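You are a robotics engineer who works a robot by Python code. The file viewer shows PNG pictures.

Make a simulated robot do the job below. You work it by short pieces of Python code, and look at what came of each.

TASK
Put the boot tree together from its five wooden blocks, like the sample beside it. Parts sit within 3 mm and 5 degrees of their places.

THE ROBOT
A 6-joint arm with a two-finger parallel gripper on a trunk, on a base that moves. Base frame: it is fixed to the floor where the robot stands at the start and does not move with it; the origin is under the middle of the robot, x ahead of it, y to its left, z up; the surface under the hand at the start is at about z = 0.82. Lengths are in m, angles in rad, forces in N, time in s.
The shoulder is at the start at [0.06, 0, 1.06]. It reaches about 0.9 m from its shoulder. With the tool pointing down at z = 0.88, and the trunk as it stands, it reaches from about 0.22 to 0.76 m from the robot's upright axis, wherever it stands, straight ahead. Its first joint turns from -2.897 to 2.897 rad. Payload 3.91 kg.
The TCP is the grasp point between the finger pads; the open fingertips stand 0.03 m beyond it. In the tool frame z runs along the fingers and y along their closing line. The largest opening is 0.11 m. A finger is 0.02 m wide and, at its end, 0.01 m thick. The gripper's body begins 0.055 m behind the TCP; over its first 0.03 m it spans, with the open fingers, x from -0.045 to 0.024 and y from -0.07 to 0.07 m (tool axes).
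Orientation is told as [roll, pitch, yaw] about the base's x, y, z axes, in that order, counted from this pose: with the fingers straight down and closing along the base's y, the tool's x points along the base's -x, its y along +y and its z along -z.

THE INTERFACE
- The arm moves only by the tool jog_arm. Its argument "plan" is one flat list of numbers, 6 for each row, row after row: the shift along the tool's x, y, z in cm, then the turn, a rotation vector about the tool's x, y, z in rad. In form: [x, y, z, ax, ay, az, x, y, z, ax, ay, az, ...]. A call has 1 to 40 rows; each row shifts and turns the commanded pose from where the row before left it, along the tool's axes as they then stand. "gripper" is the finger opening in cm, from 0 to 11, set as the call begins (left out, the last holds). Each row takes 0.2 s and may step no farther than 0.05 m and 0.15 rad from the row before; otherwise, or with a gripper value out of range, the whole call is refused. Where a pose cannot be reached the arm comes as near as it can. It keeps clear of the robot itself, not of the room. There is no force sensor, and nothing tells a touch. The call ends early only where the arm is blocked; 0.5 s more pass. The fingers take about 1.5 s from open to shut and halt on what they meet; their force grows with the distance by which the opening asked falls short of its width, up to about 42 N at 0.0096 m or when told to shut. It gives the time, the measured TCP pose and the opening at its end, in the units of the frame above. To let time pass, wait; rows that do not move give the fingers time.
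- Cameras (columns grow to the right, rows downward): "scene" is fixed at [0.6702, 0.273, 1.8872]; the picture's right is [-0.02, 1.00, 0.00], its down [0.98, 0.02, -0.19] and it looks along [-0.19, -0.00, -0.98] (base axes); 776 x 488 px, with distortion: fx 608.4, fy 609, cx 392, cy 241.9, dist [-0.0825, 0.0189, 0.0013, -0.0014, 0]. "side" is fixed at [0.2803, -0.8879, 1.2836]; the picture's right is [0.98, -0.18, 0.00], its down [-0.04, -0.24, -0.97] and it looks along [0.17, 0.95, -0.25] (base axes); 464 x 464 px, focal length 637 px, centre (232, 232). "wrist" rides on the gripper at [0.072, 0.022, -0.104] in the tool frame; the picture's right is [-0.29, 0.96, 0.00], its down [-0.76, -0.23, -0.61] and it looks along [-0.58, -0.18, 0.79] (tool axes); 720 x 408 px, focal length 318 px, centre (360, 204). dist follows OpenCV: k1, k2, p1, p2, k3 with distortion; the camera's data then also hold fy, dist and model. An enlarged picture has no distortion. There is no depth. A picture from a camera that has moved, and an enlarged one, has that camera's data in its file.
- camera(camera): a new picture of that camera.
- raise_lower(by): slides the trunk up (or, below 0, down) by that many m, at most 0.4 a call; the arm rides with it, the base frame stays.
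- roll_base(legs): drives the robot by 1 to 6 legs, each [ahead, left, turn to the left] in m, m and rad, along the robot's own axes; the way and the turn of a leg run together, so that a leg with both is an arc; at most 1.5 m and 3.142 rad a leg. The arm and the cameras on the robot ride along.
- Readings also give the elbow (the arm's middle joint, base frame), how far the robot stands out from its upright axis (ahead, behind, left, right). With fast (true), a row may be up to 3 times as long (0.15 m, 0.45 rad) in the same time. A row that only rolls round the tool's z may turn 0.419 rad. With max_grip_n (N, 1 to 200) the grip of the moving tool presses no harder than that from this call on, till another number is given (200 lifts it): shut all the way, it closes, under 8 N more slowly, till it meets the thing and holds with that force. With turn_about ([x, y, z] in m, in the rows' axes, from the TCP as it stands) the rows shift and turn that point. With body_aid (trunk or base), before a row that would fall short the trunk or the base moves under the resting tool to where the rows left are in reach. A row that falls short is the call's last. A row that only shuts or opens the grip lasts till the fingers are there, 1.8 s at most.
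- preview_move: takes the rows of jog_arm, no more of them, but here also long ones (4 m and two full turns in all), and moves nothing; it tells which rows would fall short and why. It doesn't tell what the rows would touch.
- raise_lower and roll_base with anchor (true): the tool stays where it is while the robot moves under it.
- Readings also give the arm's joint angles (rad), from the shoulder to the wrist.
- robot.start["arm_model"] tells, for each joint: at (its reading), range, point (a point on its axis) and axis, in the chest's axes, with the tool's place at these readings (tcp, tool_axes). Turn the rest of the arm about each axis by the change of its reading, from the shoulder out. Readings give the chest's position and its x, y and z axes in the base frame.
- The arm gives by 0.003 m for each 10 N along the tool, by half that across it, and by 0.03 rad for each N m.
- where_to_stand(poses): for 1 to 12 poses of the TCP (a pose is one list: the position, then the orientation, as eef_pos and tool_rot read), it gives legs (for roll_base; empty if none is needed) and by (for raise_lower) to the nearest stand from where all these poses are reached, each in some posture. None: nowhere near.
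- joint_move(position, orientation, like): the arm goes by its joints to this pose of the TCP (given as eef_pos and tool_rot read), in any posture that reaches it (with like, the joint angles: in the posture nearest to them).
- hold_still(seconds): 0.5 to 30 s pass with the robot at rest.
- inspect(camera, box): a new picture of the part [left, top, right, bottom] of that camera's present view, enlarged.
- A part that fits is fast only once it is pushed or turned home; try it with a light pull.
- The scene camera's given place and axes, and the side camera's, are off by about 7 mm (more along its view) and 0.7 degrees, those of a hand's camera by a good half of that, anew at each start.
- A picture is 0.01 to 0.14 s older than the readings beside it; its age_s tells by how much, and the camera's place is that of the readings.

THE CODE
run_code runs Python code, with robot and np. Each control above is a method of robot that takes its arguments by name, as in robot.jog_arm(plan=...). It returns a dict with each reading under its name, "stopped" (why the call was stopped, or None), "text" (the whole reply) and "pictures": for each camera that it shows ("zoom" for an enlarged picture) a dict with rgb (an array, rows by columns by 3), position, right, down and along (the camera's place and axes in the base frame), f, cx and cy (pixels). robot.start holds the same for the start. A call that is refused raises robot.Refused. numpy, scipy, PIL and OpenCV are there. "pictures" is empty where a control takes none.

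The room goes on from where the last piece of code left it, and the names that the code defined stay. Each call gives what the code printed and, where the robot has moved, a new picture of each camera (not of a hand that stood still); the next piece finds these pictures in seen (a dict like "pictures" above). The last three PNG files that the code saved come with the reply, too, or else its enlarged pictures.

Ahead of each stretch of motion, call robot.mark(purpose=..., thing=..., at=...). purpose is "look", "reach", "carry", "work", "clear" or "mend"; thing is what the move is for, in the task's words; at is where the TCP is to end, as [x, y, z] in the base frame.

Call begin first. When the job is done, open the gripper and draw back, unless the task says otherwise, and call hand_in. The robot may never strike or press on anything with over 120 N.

Request:
begin()

```text
The code runs in /workdir/runs/start0.
t: 0.0
eef_pos: [0.388, 0.0886, 1.1451]
tool_rot: [-0.001, 0.002, -0.002]
finger_gap: 0.1101
joint angles: [-0.26, 0.112, 0.0, 1.597, 0.0, 1.433, 0.26]
elbow: [0.0704, 0.0024, 1.4245]
trunk travel left (down, up): [-0.5, 0.09]
robot x, y, heading: [-0.0019, 0.0015, -0.003]
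stands out: [0.435, 0.296, 0.296, 0.296]
chest position: [0.0014, 0.0016, 1.0586]
chest axes: [[1.0, 0.0, -0.0002], [0.0, 1.0, -0.0006], [0.0002, 0.0006, 1.0]]
at 0 s; pictures: scene, wrist, side
```

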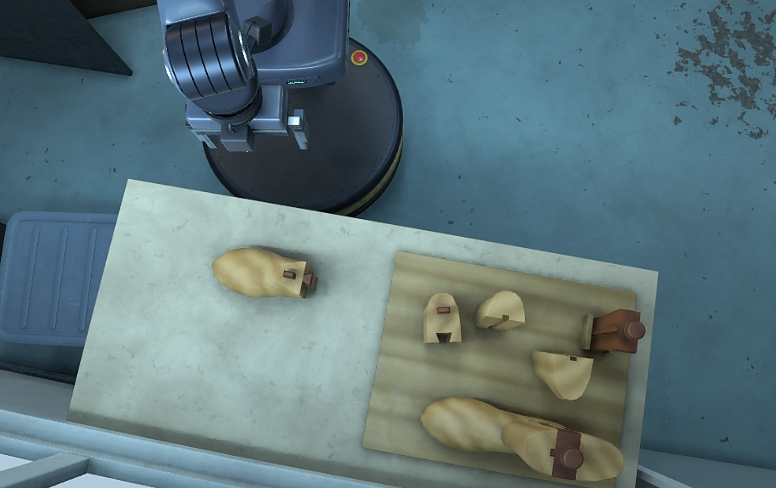

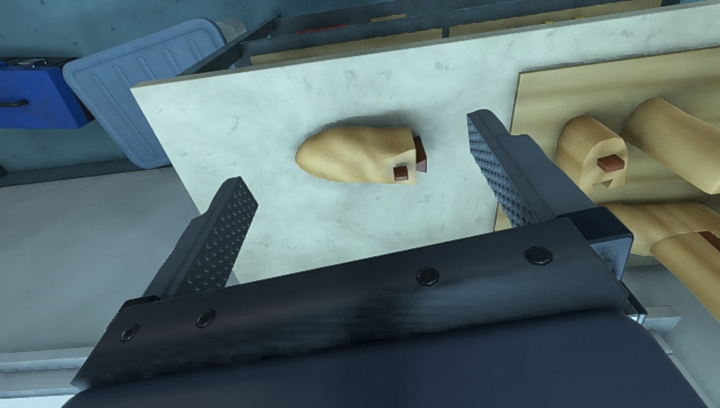

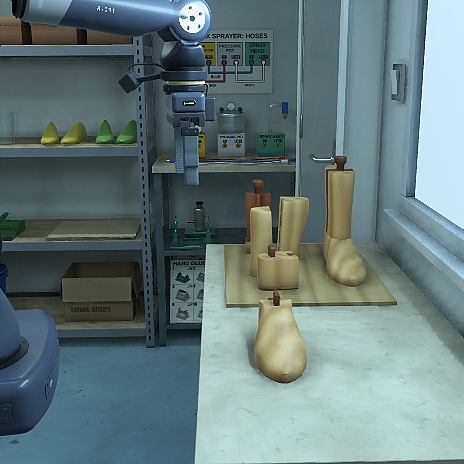

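```python
from PIL import Image
import json
print(robot.start.keys())
print(robot.start['arm_model'])
def sv(p,name):
    Image.fromarray(p['rgb']).save(name)
r=robot.inspect(camera='scene',box=[400,270,660,488]); sv(r['pictures']['zoom'],'z1.png'); z1=r['pictures']['zoom']
print({k:v for k,v in z1.items() if k!='rgb'}, z1['rgb'].shape)
r=robot.inspect(camera='side',box=[225,140,395,310]); sv(r['pictures']['zoom'],'z2.png'); z2=r['pictures']['zoom']
print({k:v for k,v in z2.items() if k!='rgb'}, z2['rgb'].shape)
r=robot.inspect(camera='scene',box=[200,225,330,315]); sv(r['pictures']['zoom'],'z3.png'); z3=r['pictures']['zoom']
print(r['text'])
```

```text
dict_keys(['stopped', 'text', 't', 'eef_pos', 'tool_rot', 'finger_gap', 'joint angles', 'elbow', 'trunk travel left (down, up)', 'robot x, y, heading', 'stands out', 'chest position', 'chest axes', 'pictures', 'arm_model'])
{'at': [-0.26075, 0.11135, 0.0, 1.59785, 0.0, 1.43239, 0.26075], 'range': [[-2.86234, 2.86234], [-1.46608, 2.05949], [0.0, 0.0], [0.03491, 2.6529], [-2.86234, 2.86234], [-2.00713, 2.00713], [-3.00197, 3.00197]], 'point': [[0.0598, -0.0005, -0.1655], [0.0597, -0.0006, 0.0002], [0.0714, 0.0024, 0.1087], [0.0699, 0.0019, 0.3653], [0.1688, 0.0283, 0.3208], [0.3875, 0.0867, 0.2893], [0.3875, 0.0867, 0.2193]], 'axis': [[0.0002, 0.0006, -1.0], [-0.2578, 0.9662, 0.0005], [0.0, 0.0, 0.0], [-0.2578, 0.9662, 0.0005], [0.957, 0.2554, -0.1375], [-0.2578, 0.9662, 0.0005], [0.0003, 0.0006, -1.0]], 'slides': [False, False, False, False, False, False, False], 'tcp': [0.3875, 0.0868, 0.0843], 'tool_axes': [[-1.0, 0.0, -0.0003], [0.0, 1.0, 0.0006], [0.0003, 0.0006, -1.0]]}
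{'position': array([0.6702, 0.273 , 1.8872]), 'right': array([-0.0194,  0.9998,  0.    ]), 'down': array([ 0.9814,  0.0191, -0.191 ]), 'along': array([-0.191 , -0.0037, -0.9816]), 'f': 1319.0, 'cx': 79.7, 'cy': -60.9, 'age_s': 0.121} (487, 776, 3)
{'position': array([ 0.2803, -0.8879,  1.2836]), 'right': array([ 0.984, -0.178,  0.   ]), 'down': array([-0.0439, -0.2424, -0.9692]), 'along': array([ 0.1725,  0.9537, -0.2464]), 'f': 1739.8, 'cx': 19.1, 'cy': 251.1, 'age_s': 0.122} (464, 464, 3)
5.38 times; it has an f, cx and cy of its own
at 0 s; pictures: z1.png, z2.png, z3.png
```

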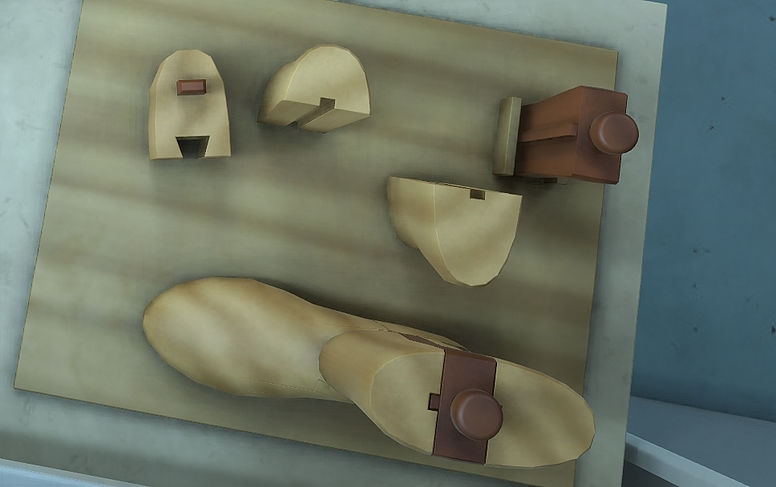

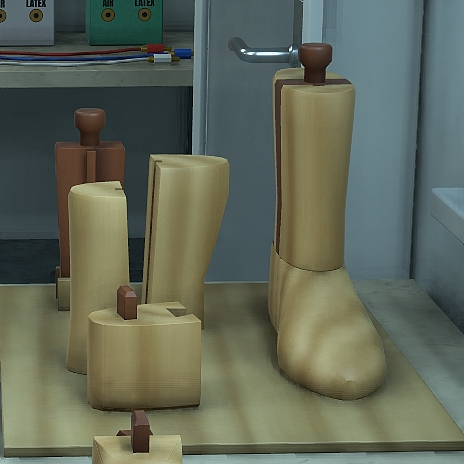

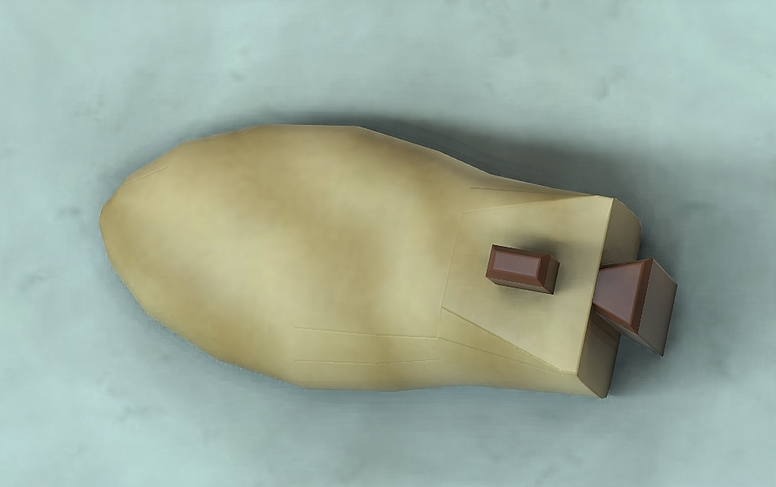

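```python
Z={}
def zoom(cam,box,name):
    r=robot.inspect(camera=cam,box=box); p=r['pictures']['zoom']; sv(p,name+'.png'); Z[name]=p; return p
zoom('scene',[410,280,540,360],'a1')
zoom('scene',[525,295,655,405],'a2')
zoom('scene',[490,400,630,488],'a3')
```

```text
at 0 s; pictures: a1.png, a2.png, a3.png
```

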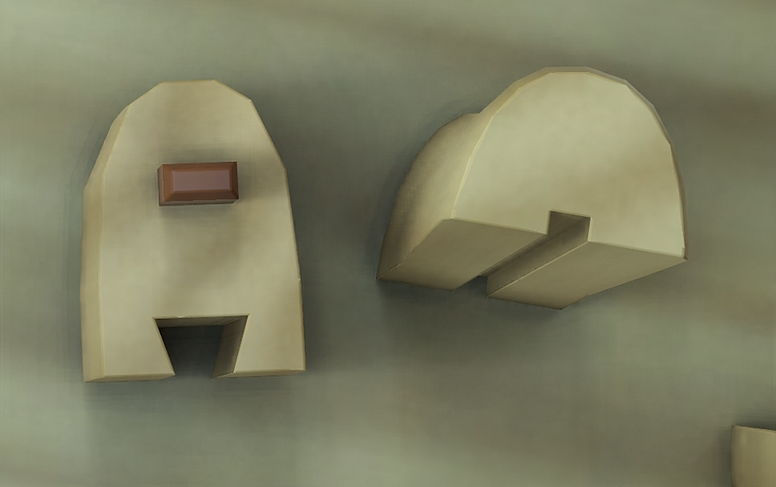

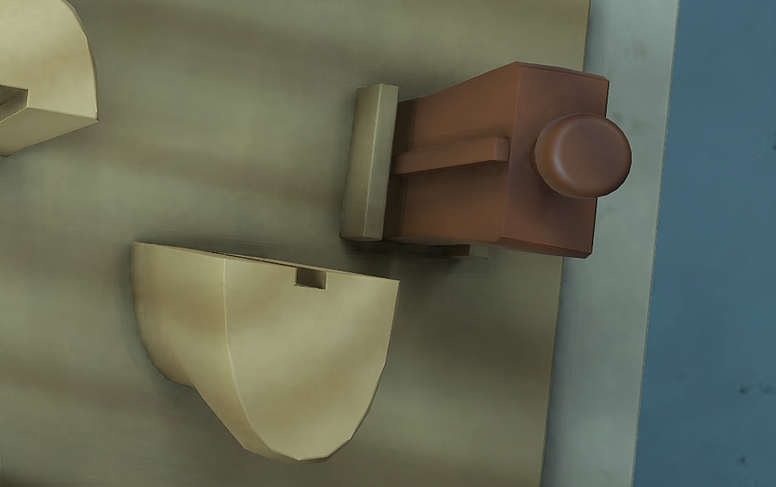

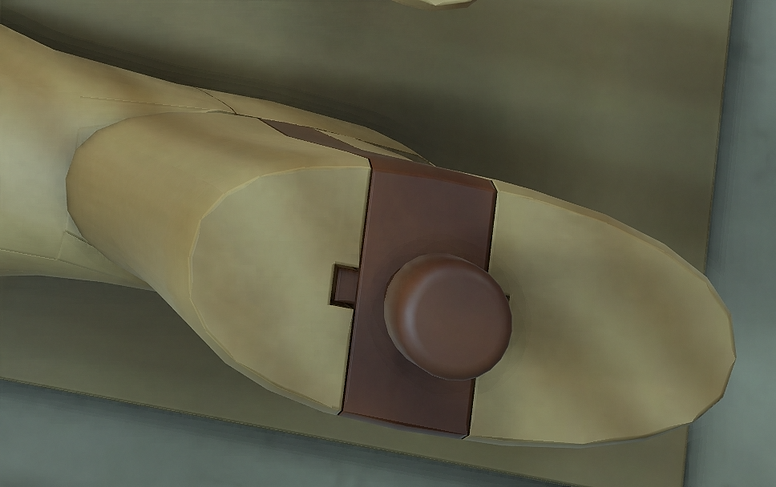

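```python
zoom('side',[235,172,320,257],'b1')
zoom('side',[240,230,320,310],'b2')
zoom('side',[235,285,335,385],'b3')
```

```text
at 0 s; pictures: b1.png, b2.png, b3.png
```

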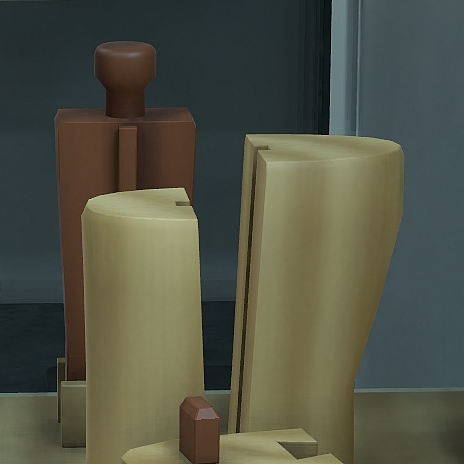

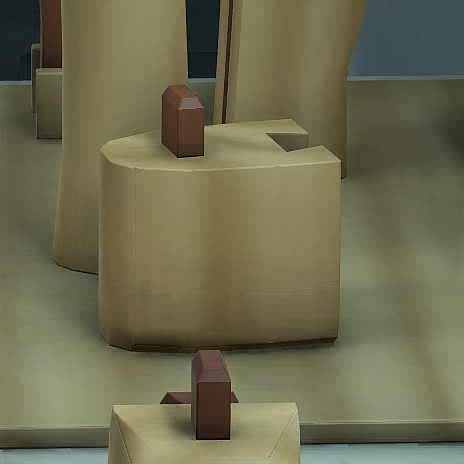

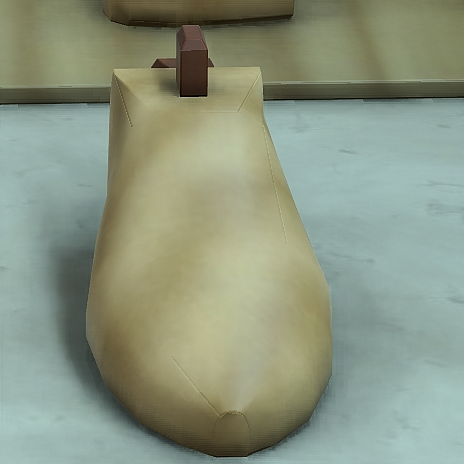

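```python
zoom('side',[280,150,420,290],'c1')
zoom('wrist',[540,80,720,280],'c2')
zoom('wrist',[280,105,440,200],'c3')
```

```text
at 0 s; pictures: c1.png, c2.png, c3.png
```

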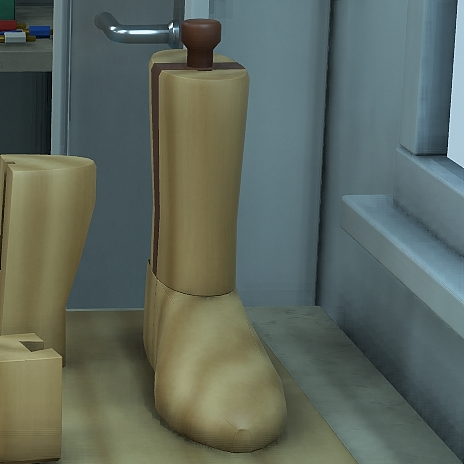

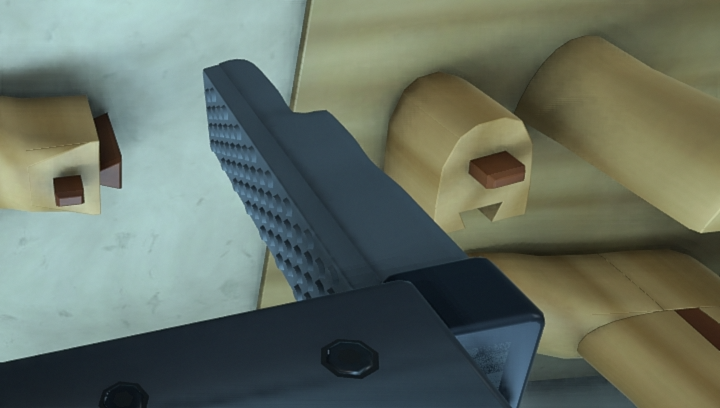

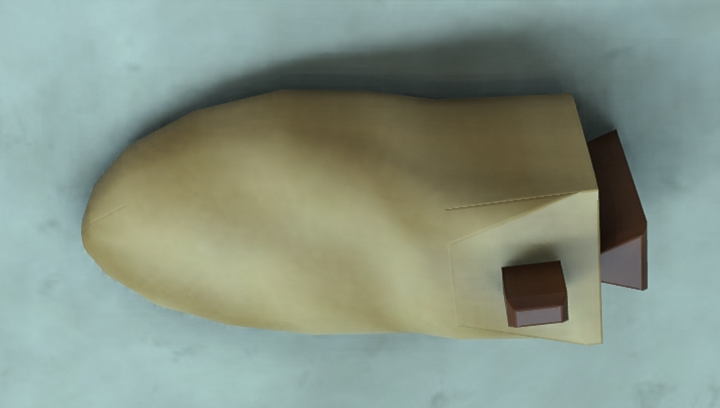

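```python
Z['z1']=z1;Z['z2']=z2;Z['z3']=z3
np.set_printoptions(precision=4,suppress=True,linewidth=160)
def ray(p,u,v):
    d=np.array(p['along'])+np.array(p['right'])*(u-p['cx'])/p['f']+np.array(p['down'])*(v-p['cy'])/p.get('fy',p['f'])
    return np.array(p['position']),d/np.linalg.norm(d)
def proj(p,X):
    d=np.asarray(X)-np.array(p['position']); z=d@np.array(p['along'])
    return np.stack([p['cx']+p['f']*(d@np.array(p['right']))/z, p['cy']+p.get('fy',p['f'])*(d@np.array(p['down']))/z],-1)
def tri(obs):
    A=np.zeros((3,3));b=np.zeros(3);R=[]
    for n,u,v in obs:
        o,d=ray(Z[n] if isinstance(n,str) else n,u,v);M=np.eye(3)-np.outer(d,d);A+=M;b+=M@o;R.append((o,M))
    X=np.linalg.solve(A,b)
    return X,[round(1000*np.linalg.norm(M@(X-o)),1) for o,M in R]
def onz(n,u,v,z):
    o,d=ray(Z[n] if isinstance(n,str) else n,u,v);return o+d*(z-o[2])/d[2]
print('foot top rear near',tri([('z3',613,198),('b3',113,69),('c3',598,190)]))
print('foot top rear far',tri([('z3',577,374),('b3',260,67),('c3',602,344)]))
print('foot bot rear near',tri([('z3',640,220),('c3',573,95)]))
print('heel top corner -y',tri([('a1',103,378),('b2',340,161),('c2',463,226)]))
print('heel dovetail in -y',tri([('a1',153,318),('b2',285,151)]))
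print('heel dovetail in +y',tri([('a1',249,315),('b2',264,134)]))
print('heel top corner +y',tri([('a1',305,371),('b2',292,119),('c2',526,213)]))
print('shin top corner -y',tri([('a1',452,218),('b1',197,219)]))
print('shin top corner +y',tri([('a1',686,257),('b1',184,188)]))
print('calf top corner -y',tri([('a2',224,257),('b1',266,163)]))
print('calf top corner +y',tri([('a2',399,281),('b1',246,135)]))
print('key top corner',tri([('a2',517,63),('b1',55,122)]))
print('key top corner',tri([('a2',499,245),('b1',195,121)]))
print('key knob',tri([('a2',588,155),('b1',125,46)]))
print('sample knob',tri([('a3',455,317),('c1',202,21)]))
print({k:v for k,v in robot.start['pictures']['scene'].items() if k!='rgb'})
print({k:v for k,v in robot.start['pictures']['wrist'].items() if k!='rgb'})
```

```text
foot top rear near (array([0.5122, 0.1254, 0.8974]), [np.float64(3.3), np.float64(1.3), np.float64(3.6)])
foot top rear far (array([0.5661, 0.1168, 0.8971]), [np.float64(3.5), np.float64(1.8), np.float64(4.1)])
foot bot rear near (array([0.5109, 0.1254, 0.8321]), [np.float64(2.8), np.float64(2.8)])
heel top corner -y (array([0.6398, 0.3321, 0.9053]), [np.float64(4.1), np.float64(2.2), np.float64(5.1)])
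heel dovetail in -y (array([0.6249, 0.3424, 0.9085]), [np.float64(1.3), np.float64(1.3)])
heel dovetail in +y (array([0.6238, 0.3683, 0.9076]), [np.float64(1.1), np.float64(1.1)])
heel top corner +y (array([0.6382, 0.3792, 0.9058]), [np.float64(4.3), np.float64(4.1), np.float64(6.8)])
shin top corner -y (array([0.6021, 0.4112, 0.9878]), [np.float64(1.6), np.float64(1.6)])
shin top corner +y (array([0.6107, 0.4692, 0.9878]), [np.float64(1.5), np.float64(1.5)])
calf top corner -y (array([0.6562, 0.5106, 0.9883]), [np.float64(1.6), np.float64(1.6)])
calf top corner +y (array([0.6628, 0.5691, 0.9888]), [np.float64(1.8), np.float64(1.8)])
key top corner (array([0.5875, 0.6131, 0.9885]), [np.float64(3.2), np.float64(3.2)])
key top corner (array([0.6492, 0.6036, 0.9888]), [np.float64(2.9), np.float64(2.9)])
key knob (array([0.6206, 0.6225, 1.0205]), [np.float64(2.5), np.float64(2.5)])
sample knob (array([0.788 , 0.5055, 1.0914]), [np.float64(1.4), np.float64(1.4)])
{'position': array([0.6702, 0.273 , 1.8872]), 'right': array([-0.0194,  0.9998,  0.    ]), 'down': array([ 0.9814,  0.0191, -0.191 ]), 'along': array([-0.191 , -0.0037, -0.9816]), 'f': 608.4, 'cx': 392.0, 'cy': 241.9, 'fy': 609.0, 'dist': array([-0.0825,  0.0189,  0.0013, -0.0014,  0.    ]), 'model': 'radial', 'age_s': 0.121}
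{'position': array([0.3161, 0.1101, 1.2471]), 'right': array([0.29  , 0.957 , 0.0002]), 'down': array([ 0.7598, -0.2305,  0.6079]), 'along': array([ 0.5818, -0.1762, -0.794 ]), 'f': 318.2, 'cx': 360.0, 'cy': 204.0, 'age_s': 0.043}
at 0 s; pictures: none, as the robot has not moved
```

```python
zoom('scene',[175,75,325,165],'g1')
zoom('side',[110,55,250,195],'g2')
zoom('scene',[0,0,776,488],'s0')
for uv in [(128,179),(658,271),(397,251),(635,291)]:
    print(onz('s0',*uv,0.82))
print({k:v for k,v in Z['s0'].items() if k!='rgb'})
```

```text
[ 0.3491 -0.2361  0.82  ]
[0.5073 0.7655 0.82  ]
[0.4791 0.2809 0.82  ]
[0.5454 0.7206 0.82  ]
{'position': array([0.6702, 0.273 , 1.8872]), 'right': array([-0.0194,  0.9998,  0.    ]), 'down': array([ 0.9814,  0.0191, -0.191 ]), 'along': array([-0.191 , -0.0037, -0.9816]), 'f': 580.6, 'cx': 390.8, 'cy': 242.2, 'age_s': 0.121}
at 0 s; pictures: g1.png, g2.png, s0.png
```

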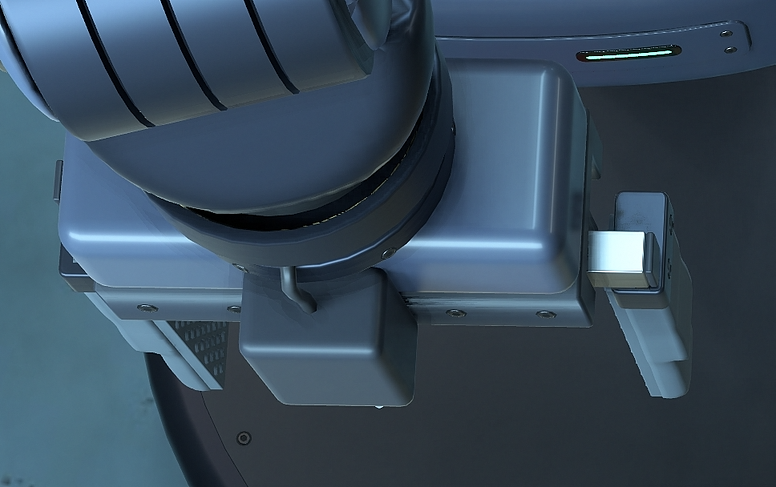

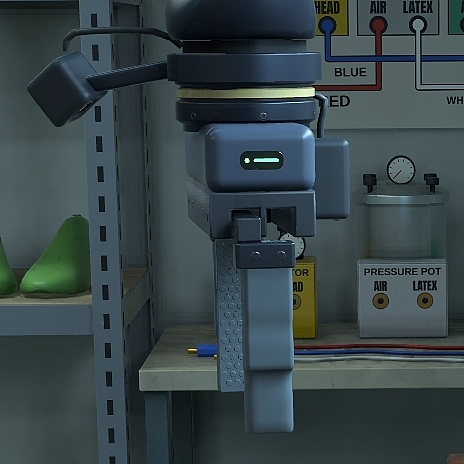

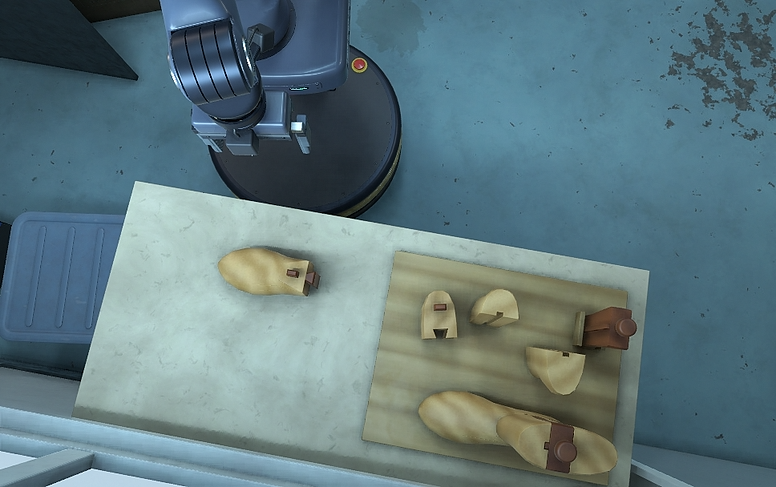

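```python
import time, cv2, pickle
SZ={'scene':(776,488),'side':(464,464),'wrist':(720,408)}
def mosaic(cam,box,name,k=5.5):
    W,H=SZ[cam]; tw,th=W/k,H/k
    l,t,r_,b=box
    nx=max(1,int(np.ceil((r_-l-tw)/(tw*0.88)))+1); ny=max(1,int(np.ceil((b-t-th)/(th*0.88)))+1)
    xs=np.linspace(l,max(l,r_-tw),nx); ys=np.linspace(t,max(t,b-th),ny)
    T=[]
    for y in ys:
        for x in xs:
            x=min(x,W-tw);y=min(y,H-th)
            T.append(robot.inspect(camera=cam,box=[int(x),int(y),int(x+tw),int(y+th)])['pictures']['zoom'])
    f=np.median([p['f'] for p in T])
    ext=np.array([[(-p['cx'])/p['f'],(-p['cy'])/p['f'],(p['rgb'].shape[1]-1-p['cx'])/p['f'],(p['rgb'].shape[0]-1-p['cy'])/p['f']] for p in T])*f
    x0,y0=np.floor(ext[:,:2].min(0)); x1,y1=np.ceil(ext[:,2:].max(0))
    w,h=int(x1-x0)+1,int(y1-y0)+1
    acc=np.zeros((h,w,3),np.float32); wt=np.zeros((h,w),np.float32)
    for p in T:
        s=f/p['f']; M=np.array([[s,0,-s*p['cx']-x0],[0,s,-s*p['cy']-y0]])
        hh,ww=p['rgb'].shape[:2]
        m=np.minimum(np.minimum(np.arange(hh),np.arange(hh)[::-1])[:,None],np.minimum(np.arange(ww),np.arange(ww)[::-1])[None,:]).astype(np.float32).clip(0,30)
        a=cv2.warpAffine(p['rgb'].astype(np.float32),M,(w,h),flags=cv2.INTER_CUBIC); mm=cv2.warpAffine(m,M,(w,h))
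        acc+=a*mm[...,None]; wt+=mm
    q={k_:T[0][k_] for k_ in ('position','right','down','along')}
    q.update(rgb=(acc/np.maximum(wt,1e-6)[...,None]).clip(0,255).astype(np.uint8),f=f,cx=-x0,cy=-y0,cam=cam)
    Z[name]=q; return q
t0=time.time()
q=mosaic('scene',[190,225,670,488],'S0'); print(q['rgb'].shape,q['f'],time.time()-t0)
q=mosaic('side',[200,145,410,395],'D0'); print(q['rgb'].shape,q['f'],time.time()-t0)
q=mosaic('wrist',[120,60,720,290],'W0',k=4); print(q['rgb'].shape,q['f'],time.time()-t0)
q=mosaic('scene',[175,85,325,165],'S0g');q=mosaic('side',[160,90,230,195],'D0g')
poses=[[0.60,0.355,0.94,0,0,1.6],[0.55,0.16,0.93,0,0,-0.157],[0.68,0.54,0.98,0,0,-1.68],[0.62,0.62,1.05,0,0,1.41],[0.54,0.125,1.23,0,0,1.41]]
print(robot.where_to_stand(poses=poses)['text'])
sv(Z['D0'],'D0.png')
```

```text
(1464, 2667, 3) 3276.35 20.59182906150818
(1368, 1150, 3) 3479.5 26.557230234146118
(920, 2401, 3) 1272.9 33.587348222732544
legs: [[0.15, 0.375, 0.0]]
by: 0.0
at 0 s; pictures: scene, wrist, side, D0.png
```

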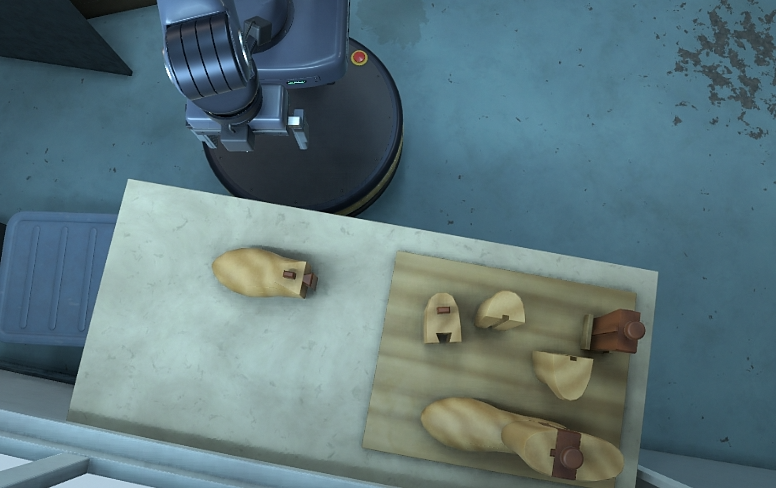

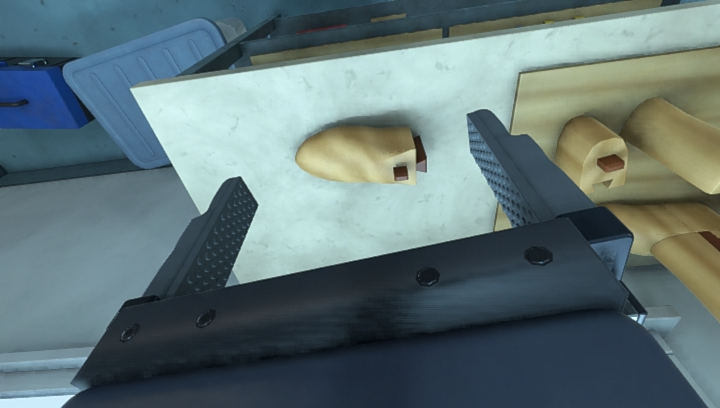

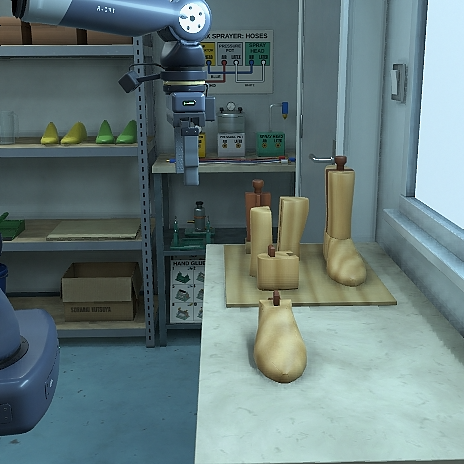

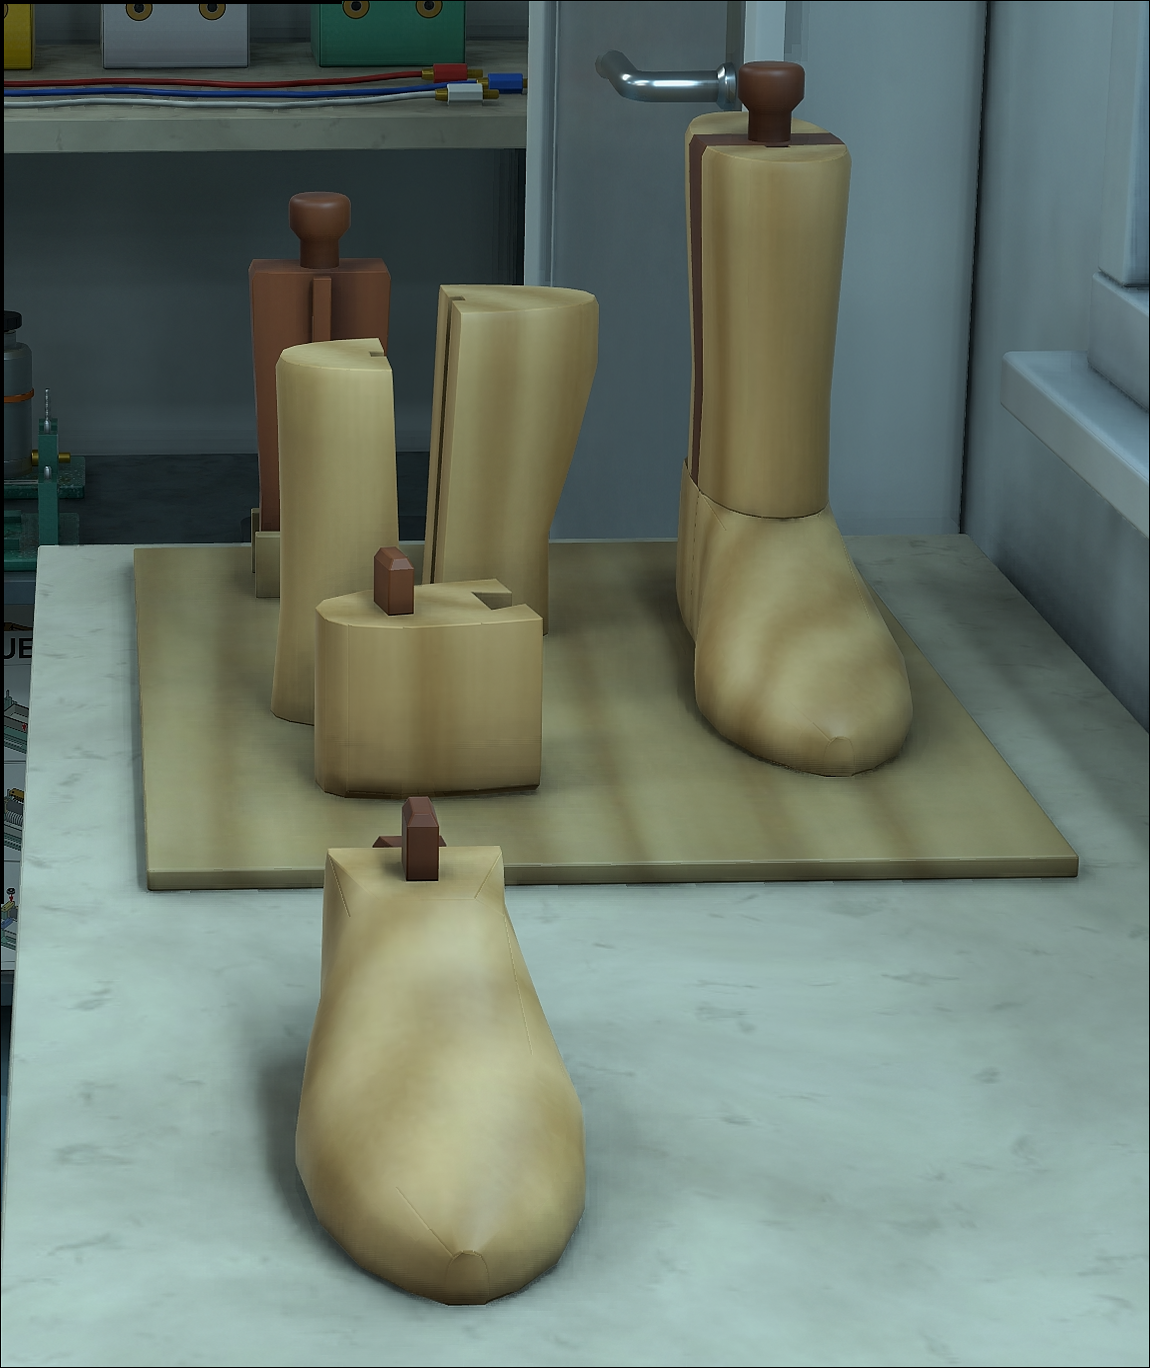

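```python
robot.mark(purpose='reach',thing='heel block',at=[0.463,0.438,1.143])
r=robot.roll_base(legs=[[0.075,0.35,0]])
print(r['text'])
print({k:v for k,v in r['pictures'].get('wrist',{}).items() if k!='rgb'})
```

```text
t: 2.4
eef_pos: [0.4643, 0.4379, 1.144]
tool_rot: [-0.002, 0.0, -0.005]
finger_gap: 0.1101
joint angles: [-0.26, 0.112, 0.0, 1.599, 0.0, 1.433, 0.26]
elbow: [0.1442, 0.357, 1.4218]
trunk travel left (down, up): [-0.5, 0.09]
robot x, y, heading: [0.07, 0.3532, -0.002]
stands out: [0.435, 0.296, 0.296, 0.296]
chest position: [0.0739, 0.3526, 1.0585]
chest axes: [[1.0, -0.0031, -0.0001], [0.0031, 1.0, -0.0002], [0.0001, 0.0002, 1.0]]
{}
at 2 s; pictures: scene, wrist, side
```

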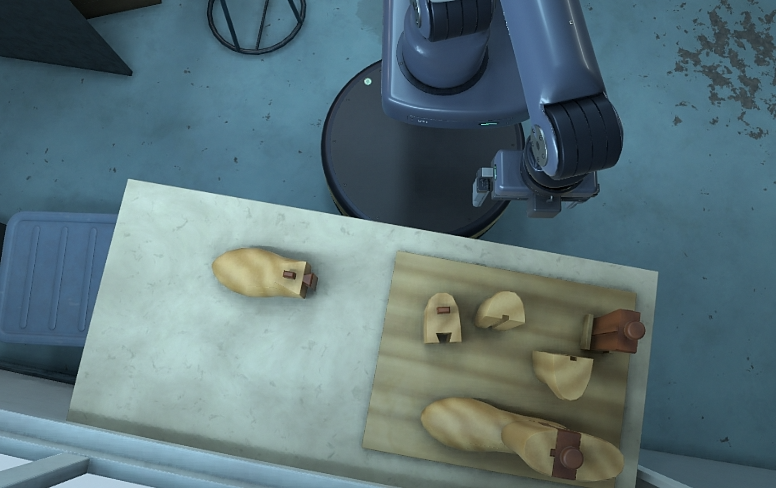

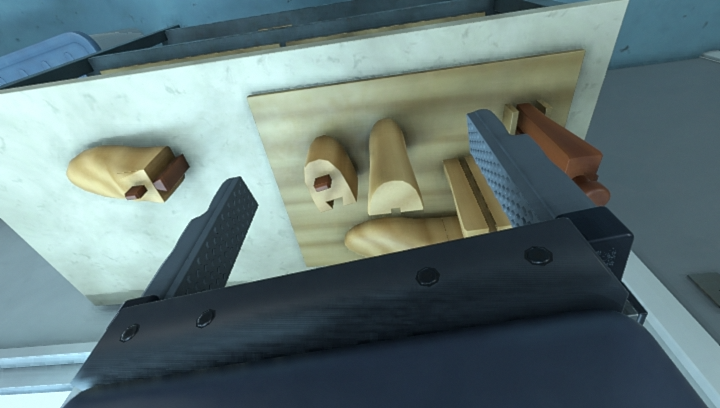

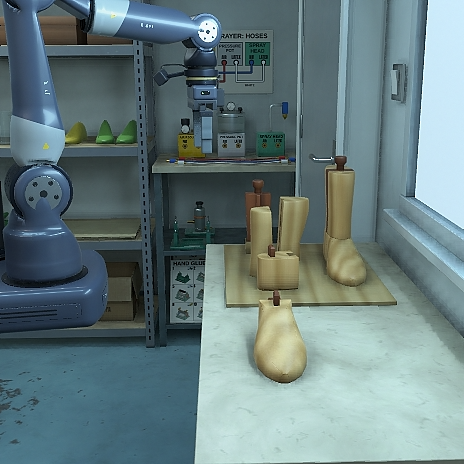

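```python
q=mosaic('wrist',[40,30,640,270],'W1',k=5); print({k:v for k,v in q.items() if k!='rgb'},q['rgb'].shape)
mosaic('scene',[465,140,610,225],'S1g');mosaic('side',[170,80,240,165],'D1g')
print({k:v for k,v in Z['W0'].items() if k!='rgb'})
from PIL import ImageDraw
def crop(name,box,out,s=1,pts=None,lines=None,gamma=1.0,grid=50):
    p=Z[name] if isinstance(name,str) else name
    l,t,r_,b=[int(v) for v in box]
    im=Image.fromarray((255*(p['rgb']/255.)**gamma).astype(np.uint8)).crop((l,t,r_,b)).resize((int((r_-l)*s),int((b-t)*s)),Image.BICUBIC)
    d=ImageDraw.Draw(im)
    T=lambda u,v:((u-l+0.5)*s-0.5,(v-t+0.5)*s-0.5)
    if grid:
        for u in range((l//grid+1)*grid,r_,grid):
            x=T(u,0)[0]; d.line([x,0,x,8],fill=(255,255,0)); d.text((x+2,8),str(u),fill=(255,255,0))
        for v in range((t//grid+1)*grid,b,grid):
            y=T(0,v)[1]; d.line([0,y,8,y],fill=(255,255,0)); d.text((10,y-5),str(v),fill=(255,255,0))
    if lines:
        for L,c in lines:
            d.line([T(*x) for x in L],fill=c,width=1)
    if pts:
        for k,(u,v) in pts.items():
            x,y=T(u,v); d.line([x-4,y,x+4,y],fill=(255,0,0)); d.line([x,y-4,x,y+4],fill=(255,0,0)); d.text((x+4,y+2),str(k),fill=(0,255,255))
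    if out: im.save(out)
    return im
crop('W1',[0,450,900,1000],'o1.png',s=1.5,grid=100)
crop('W1',[1200,350,2400,1100],'o2.png',s=1.2,grid=100)
crop('W1',[2200,50,3000,950],'o3.png',s=1.2,grid=100)
```

```text
{'position': array([0.3906, 0.4592, 1.2476]), 'right': array([ 0.2938,  0.9559, -0.0015]), 'down': array([ 0.7588, -0.2323,  0.6085]), 'along': array([ 0.5814, -0.1799, -0.7935]), 'f': np.float64(1583.4), 'cx': np.float64(1594.0), 'cy': np.float64(868.0), 'cam': 'wrist'} (1197, 2989, 3)
{'position': array([0.3161, 0.1101, 1.2471]), 'right': array([0.29  , 0.957 , 0.0002]), 'down': array([ 0.7598, -0.2305,  0.6079]), 'along': array([ 0.5818, -0.1762, -0.794 ]), 'f': np.float64(1272.9), 'cx': np.float64(961.0), 'cy': np.float64(576.0), 'cam': 'wrist'}
at 2 s; pictures: o1.png, o2.png, o3.png
```

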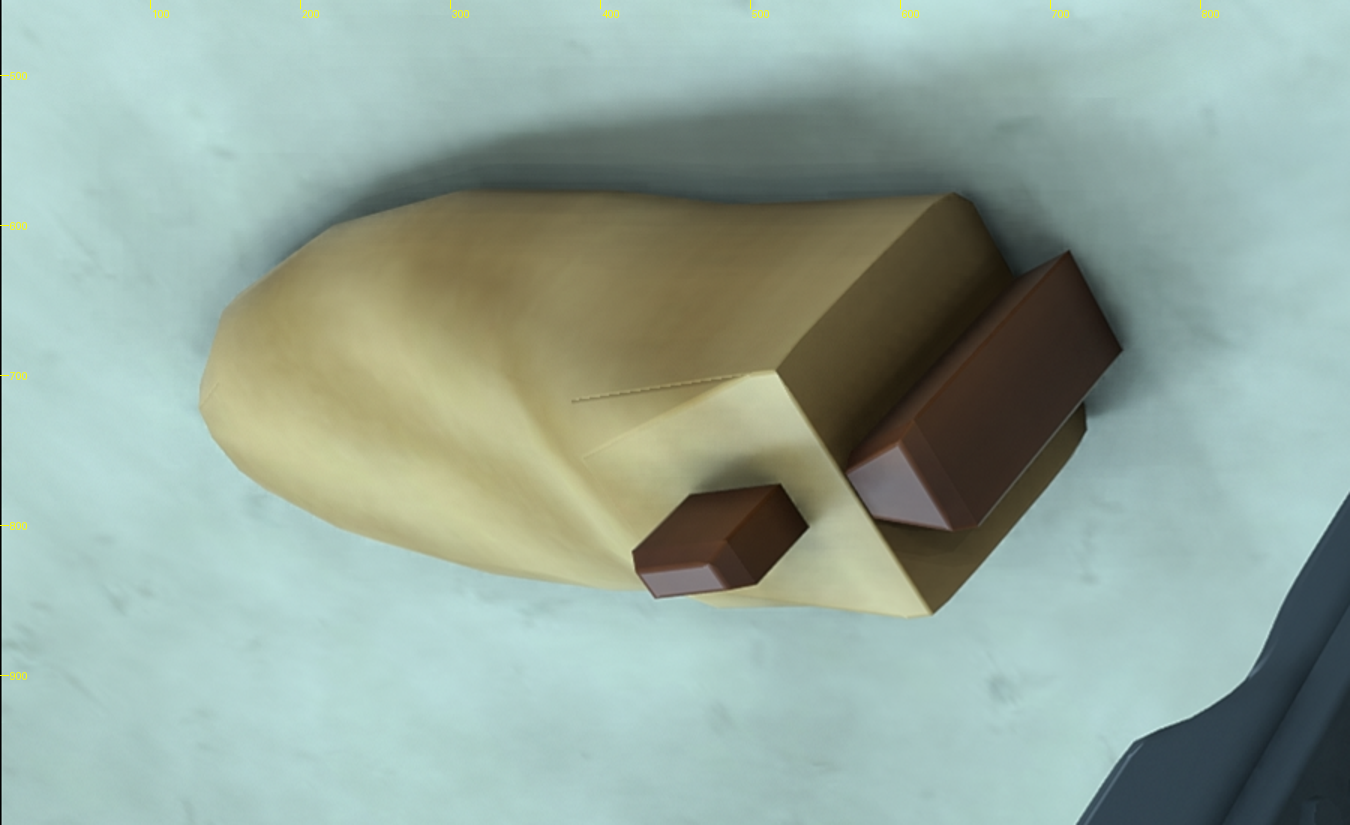

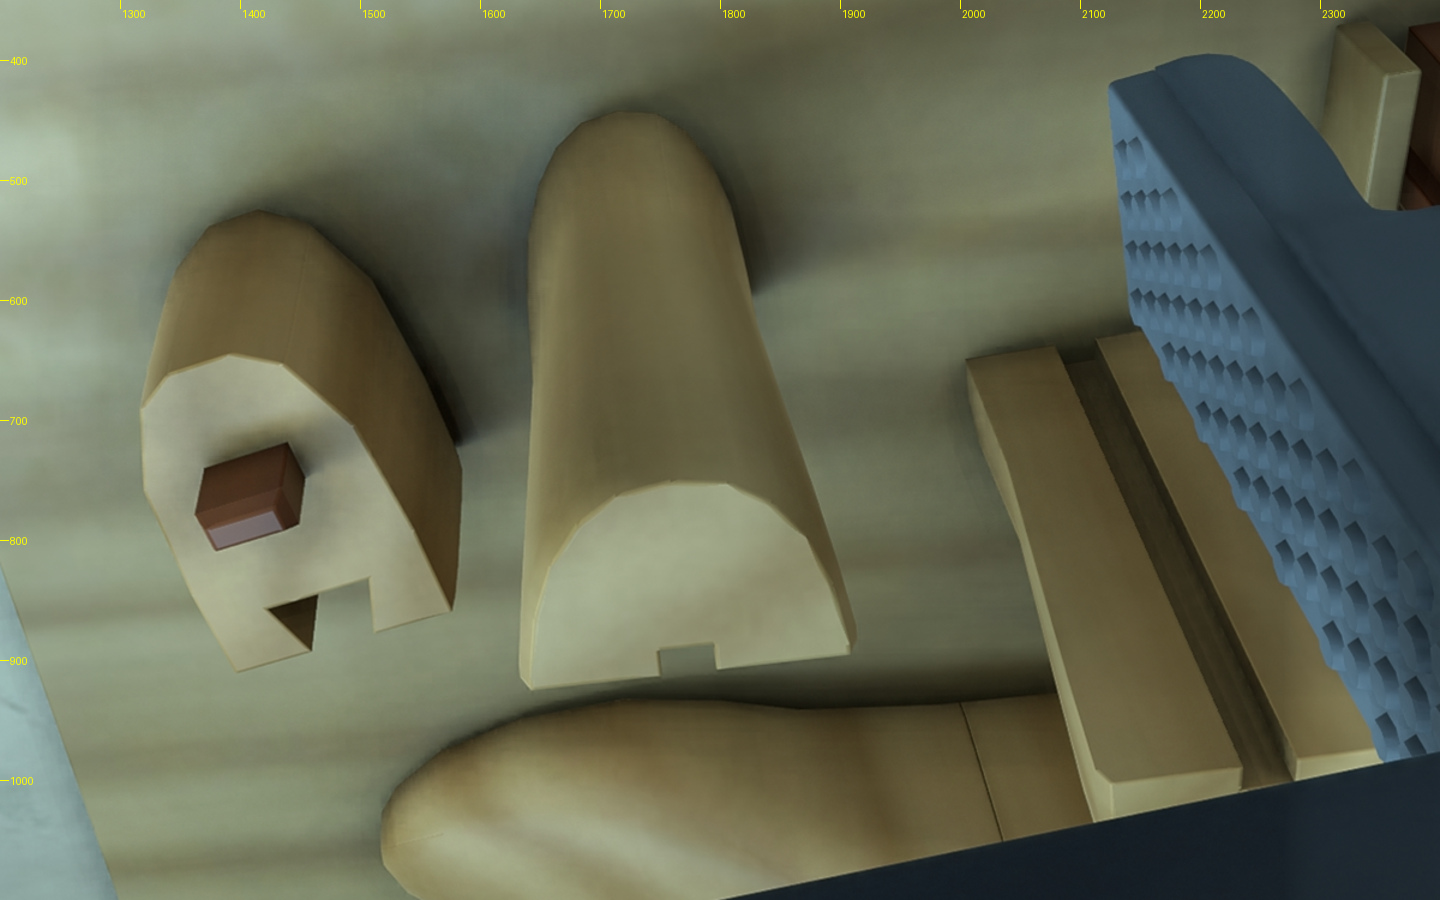

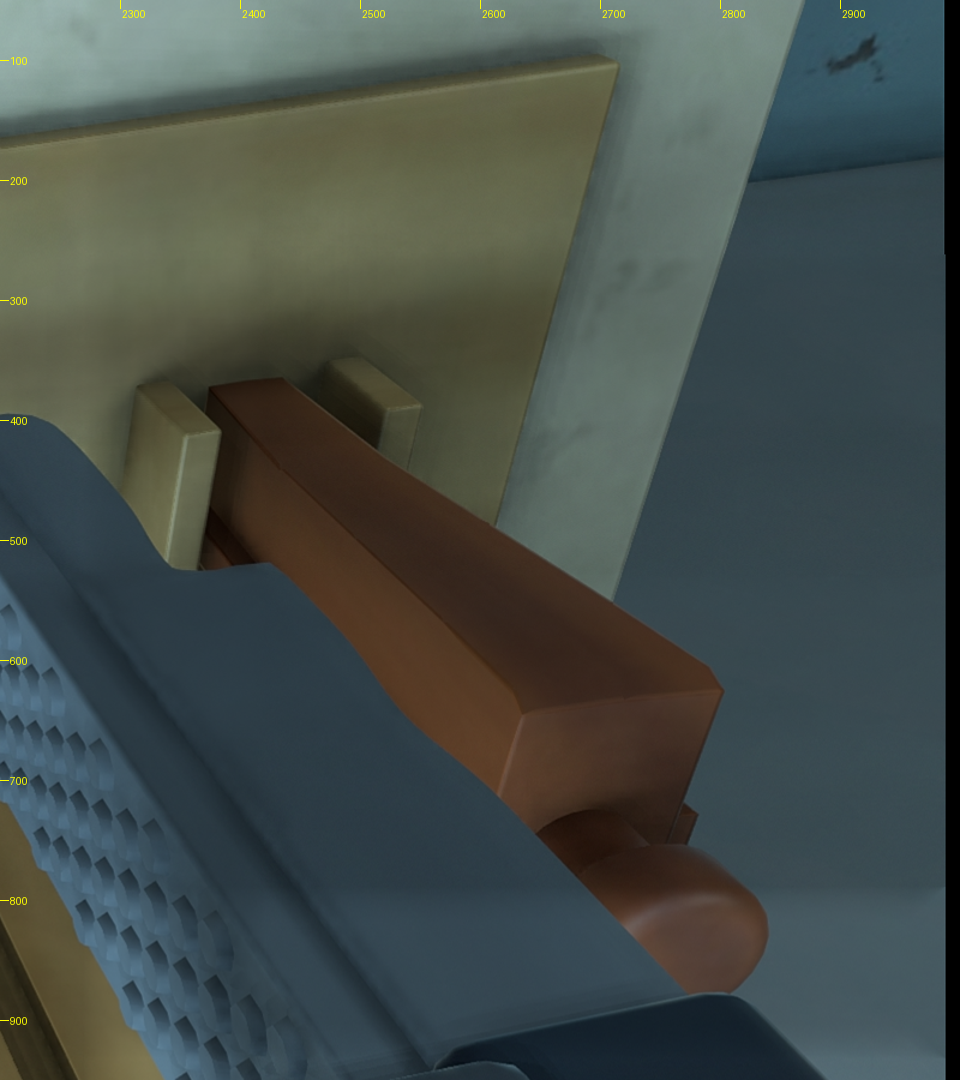

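```python
from scipy.spatial.transform import Rotation as Rot, Slerp
R0=np.diag([-1.,1,-1])
def Ry(yaw_deg): return Rot.from_euler('z',yaw_deg,degrees=True).as_matrix()@R0
def rpy2R(rpy): return Rot.from_euler('xyz',rpy).as_matrix()@R0
def R2rpy(R): return Rot.from_matrix(R@R0.T).as_euler('xyz')
def camR(p):
    U,_,V=np.linalg.svd(np.stack([p['right'],p['down'],p['along']],1)); return U@V
LOG=[]
def log(r,p): LOG.append((np.array(r['eef_pos']),rpy2R(r['tool_rot']),np.array(p['position']),camR(p)))
log(robot.start,Z['W0']); log(r,Z['W1'])
Mr=R0.T@camR(Z['W0']); Mt=np.array([0.072,0.022,-0.104])
def toolpose(p):
    R=camR(p)@Mr.T; return np.array(p['position'])-R@Mt,R
def rows_from(P,R,path):
    rows=[]
    for P2,R2 in path:
        rows+=list(100*R.T@(P2-P))+list(Rot.from_matrix(R.T@R2).as_rotvec()); P,R=P2,R2
    return [float(x) for x in rows]
def spline(P,R,wps,vmax=0.042,wmax=0.13,blend=0.03,ramp=2.0):
    # polyline through wps [(P,R)], corners rounded, eased at both ends
    Ps=[P]+[np.array(w[0],float) for w in wps]; Rs=[R]+[w[1] for w in wps]
    cost=[max(np.linalg.norm(Ps[i+1]-Ps[i])/vmax,Rot.from_matrix(Rs[i].T@Rs[i+1]).magnitude()/wmax,1e-6) for i in range(len(wps))]
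    S=np.r_[0,np.cumsum(cost)]; sl=Slerp(S,Rot.from_matrix(np.array(Rs))); Ps=np.array(Ps)
    L=S[-1]; rp=min(ramp,max(np.sqrt(L*ramp),1.0)); n=max(int(np.ceil(L+rp)),2)
    t=np.arange(n)+0.5; v=np.minimum(1,np.minimum(t,n-t)/rp); s=np.cumsum(v)/v.sum()*L
    out=[]
    for x in s:
        h=min(blend/vmax,x,L-x); xs=np.clip(np.linspace(x-h,x+h,21),0,L)
        out.append((np.array([np.interp(xs,S,Ps[:,k]).mean() for k in range(3)]),sl(xs).mean().as_matrix()))
    out[-1]=(Ps[-1],Rs[-1]); return out
ST={}
def look():
    p=robot.camera(camera='wrist'); p=p['pictures']['wrist']; ST['P'],ST['R']=toolpose(p); ST['cam']=p; return p
def go(wps,gripper=None,extra=0,kw={},dry=False,**k):
    path=spline(ST['Pc'],ST['Rc'],wps,**k); path+= [path[-1]]*extra
    plan=rows_from(ST['Pc'],ST['Rc'],path)
    if dry:
        print(len(path),robot.preview_move(plan=plan)['text']); return path
    a=dict(plan=plan,**kw)
    if gripper is not None: a['gripper']=gripper
    r=robot.jog_arm(**a); ST['Pc'],ST['Rc']=path[-1]
    p=look(); log(r,p); ST['r']=r
    print('rows',len(path),'stopped',r['stopped'],'t',r['t'],'gap',r['finger_gap'],'eef',r['eef_pos'],r['tool_rot'],'trunk',r['trunk travel left (down, up)'])
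    print(' cmd',ST['Pc'],np.degrees(R2rpy(ST['Rc'])),'\n cam',ST['P'],np.degrees(R2rpy(ST['R'])),' err mm',1000*(ST['P']-ST['Pc']))
    return r
look(); ST['Pc'],ST['Rc']=ST['P'].copy(),ST['R'].copy(); print(ST['P'],R2rpy(ST['R']))
print(tri([('a1',198,181),('b2',181,90),('W1',1402,790)]))
_=go([([0.59,0.353,1.02],Ry(92))],dry=True)
robot.mark(purpose='reach',thing='heel block',at=[0.59,0.353,1.02])
r=go([([0.59,0.353,1.02],Ry(92))],gripper=4.0)
print(r['text'])
```

```text
[0.4625 0.4367 1.1437] [-0.0018 -0.0003 -0.0039]
(array([0.5883, 0.3511, 0.9303]), [np.float64(2.9), np.float64(1.3), np.float64(2.2)])
15 every row is in reach
rows 15 stopped None t 6.5 gap 0.0396 eef [0.5895, 0.3535, 1.0199] [-0.003, -0.004, 1.606] trunk [-0.5, 0.09]
 cmd [0.59  0.353 1.02 ] [ 0.  0. 92.] 
 cam [0.5917 0.3528 1.0208] [-0.0629 -0.063  91.8749]  err mm [ 1.7429 -0.2008  0.8034]
t: 6.5
eef_pos: [0.5895, 0.3535, 1.0199]
tool_rot: [-0.003, -0.004, 1.606]
finger_gap: 0.0396
joint angles: [-0.005, 0.534, 0.0, 1.452, 0.003, 1.154, -1.606]
elbow: [0.2937, 0.3514, 1.3886]
joints allow a turn about the tool's z of: [4.538, -1.396]
trunk travel left (down, up): [-0.5, 0.09]
robot x, y, heading: [0.07, 0.3531, -0.002]
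stands out: [0.573, 0.296, 0.296, 0.296]
chest position: [0.0749, 0.3508, 1.0606]
chest axes: [[1.0, -0.003, -0.0008], [0.003, 1.0, -0.0004], [0.0008, 0.0004, 1.0]]
at 7 s; pictures: scene, wrist, side
```

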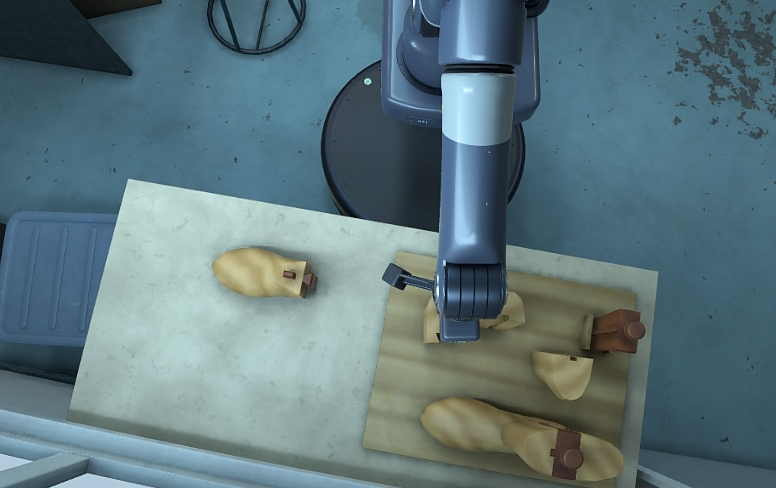

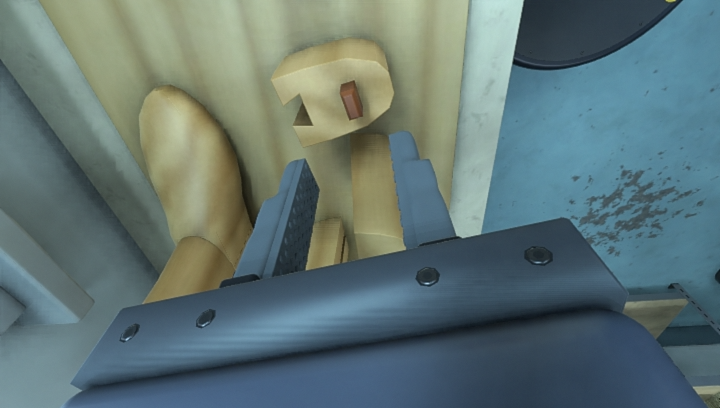

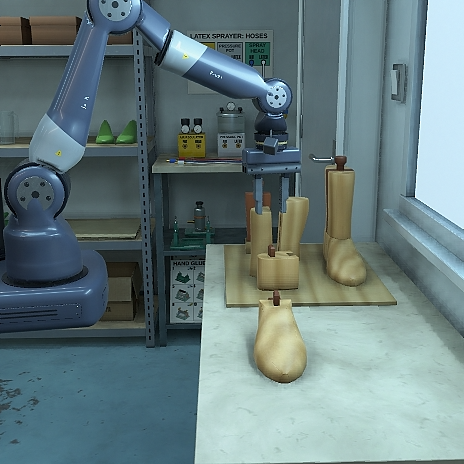

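```python
q=mosaic('wrist',[120,20,480,290],'W2',k=5); print({k:v for k,v in q.items() if k!='rgb'},q['rgb'].shape)
mosaic('side',[232,135,312,220],'D2g')
crop('W2',[700,50,1450,700],'o1.png',s=1.6,grid=100)
crop('D2g',[0,0,480,480],'o2.png',s=2,grid=100)
crop('W2',[0,0,1900,1400],'o3.png',s=0.7,grid=100)
```

```text
{'position': array([0.572 , 0.28  , 1.1247]), 'right': array([-0.9659,  0.2586, -0.0005]), 'down': array([0.2048, 0.7663, 0.609 ]), 'along': array([ 0.1579,  0.5882, -0.7932]), 'f': np.float64(1583.4), 'cx': np.float64(1196.0), 'cy': np.float64(918.0), 'cam': 'wrist'} (1346, 1795, 3)
at 7 s; pictures: o1.png, o2.png, o3.png
```

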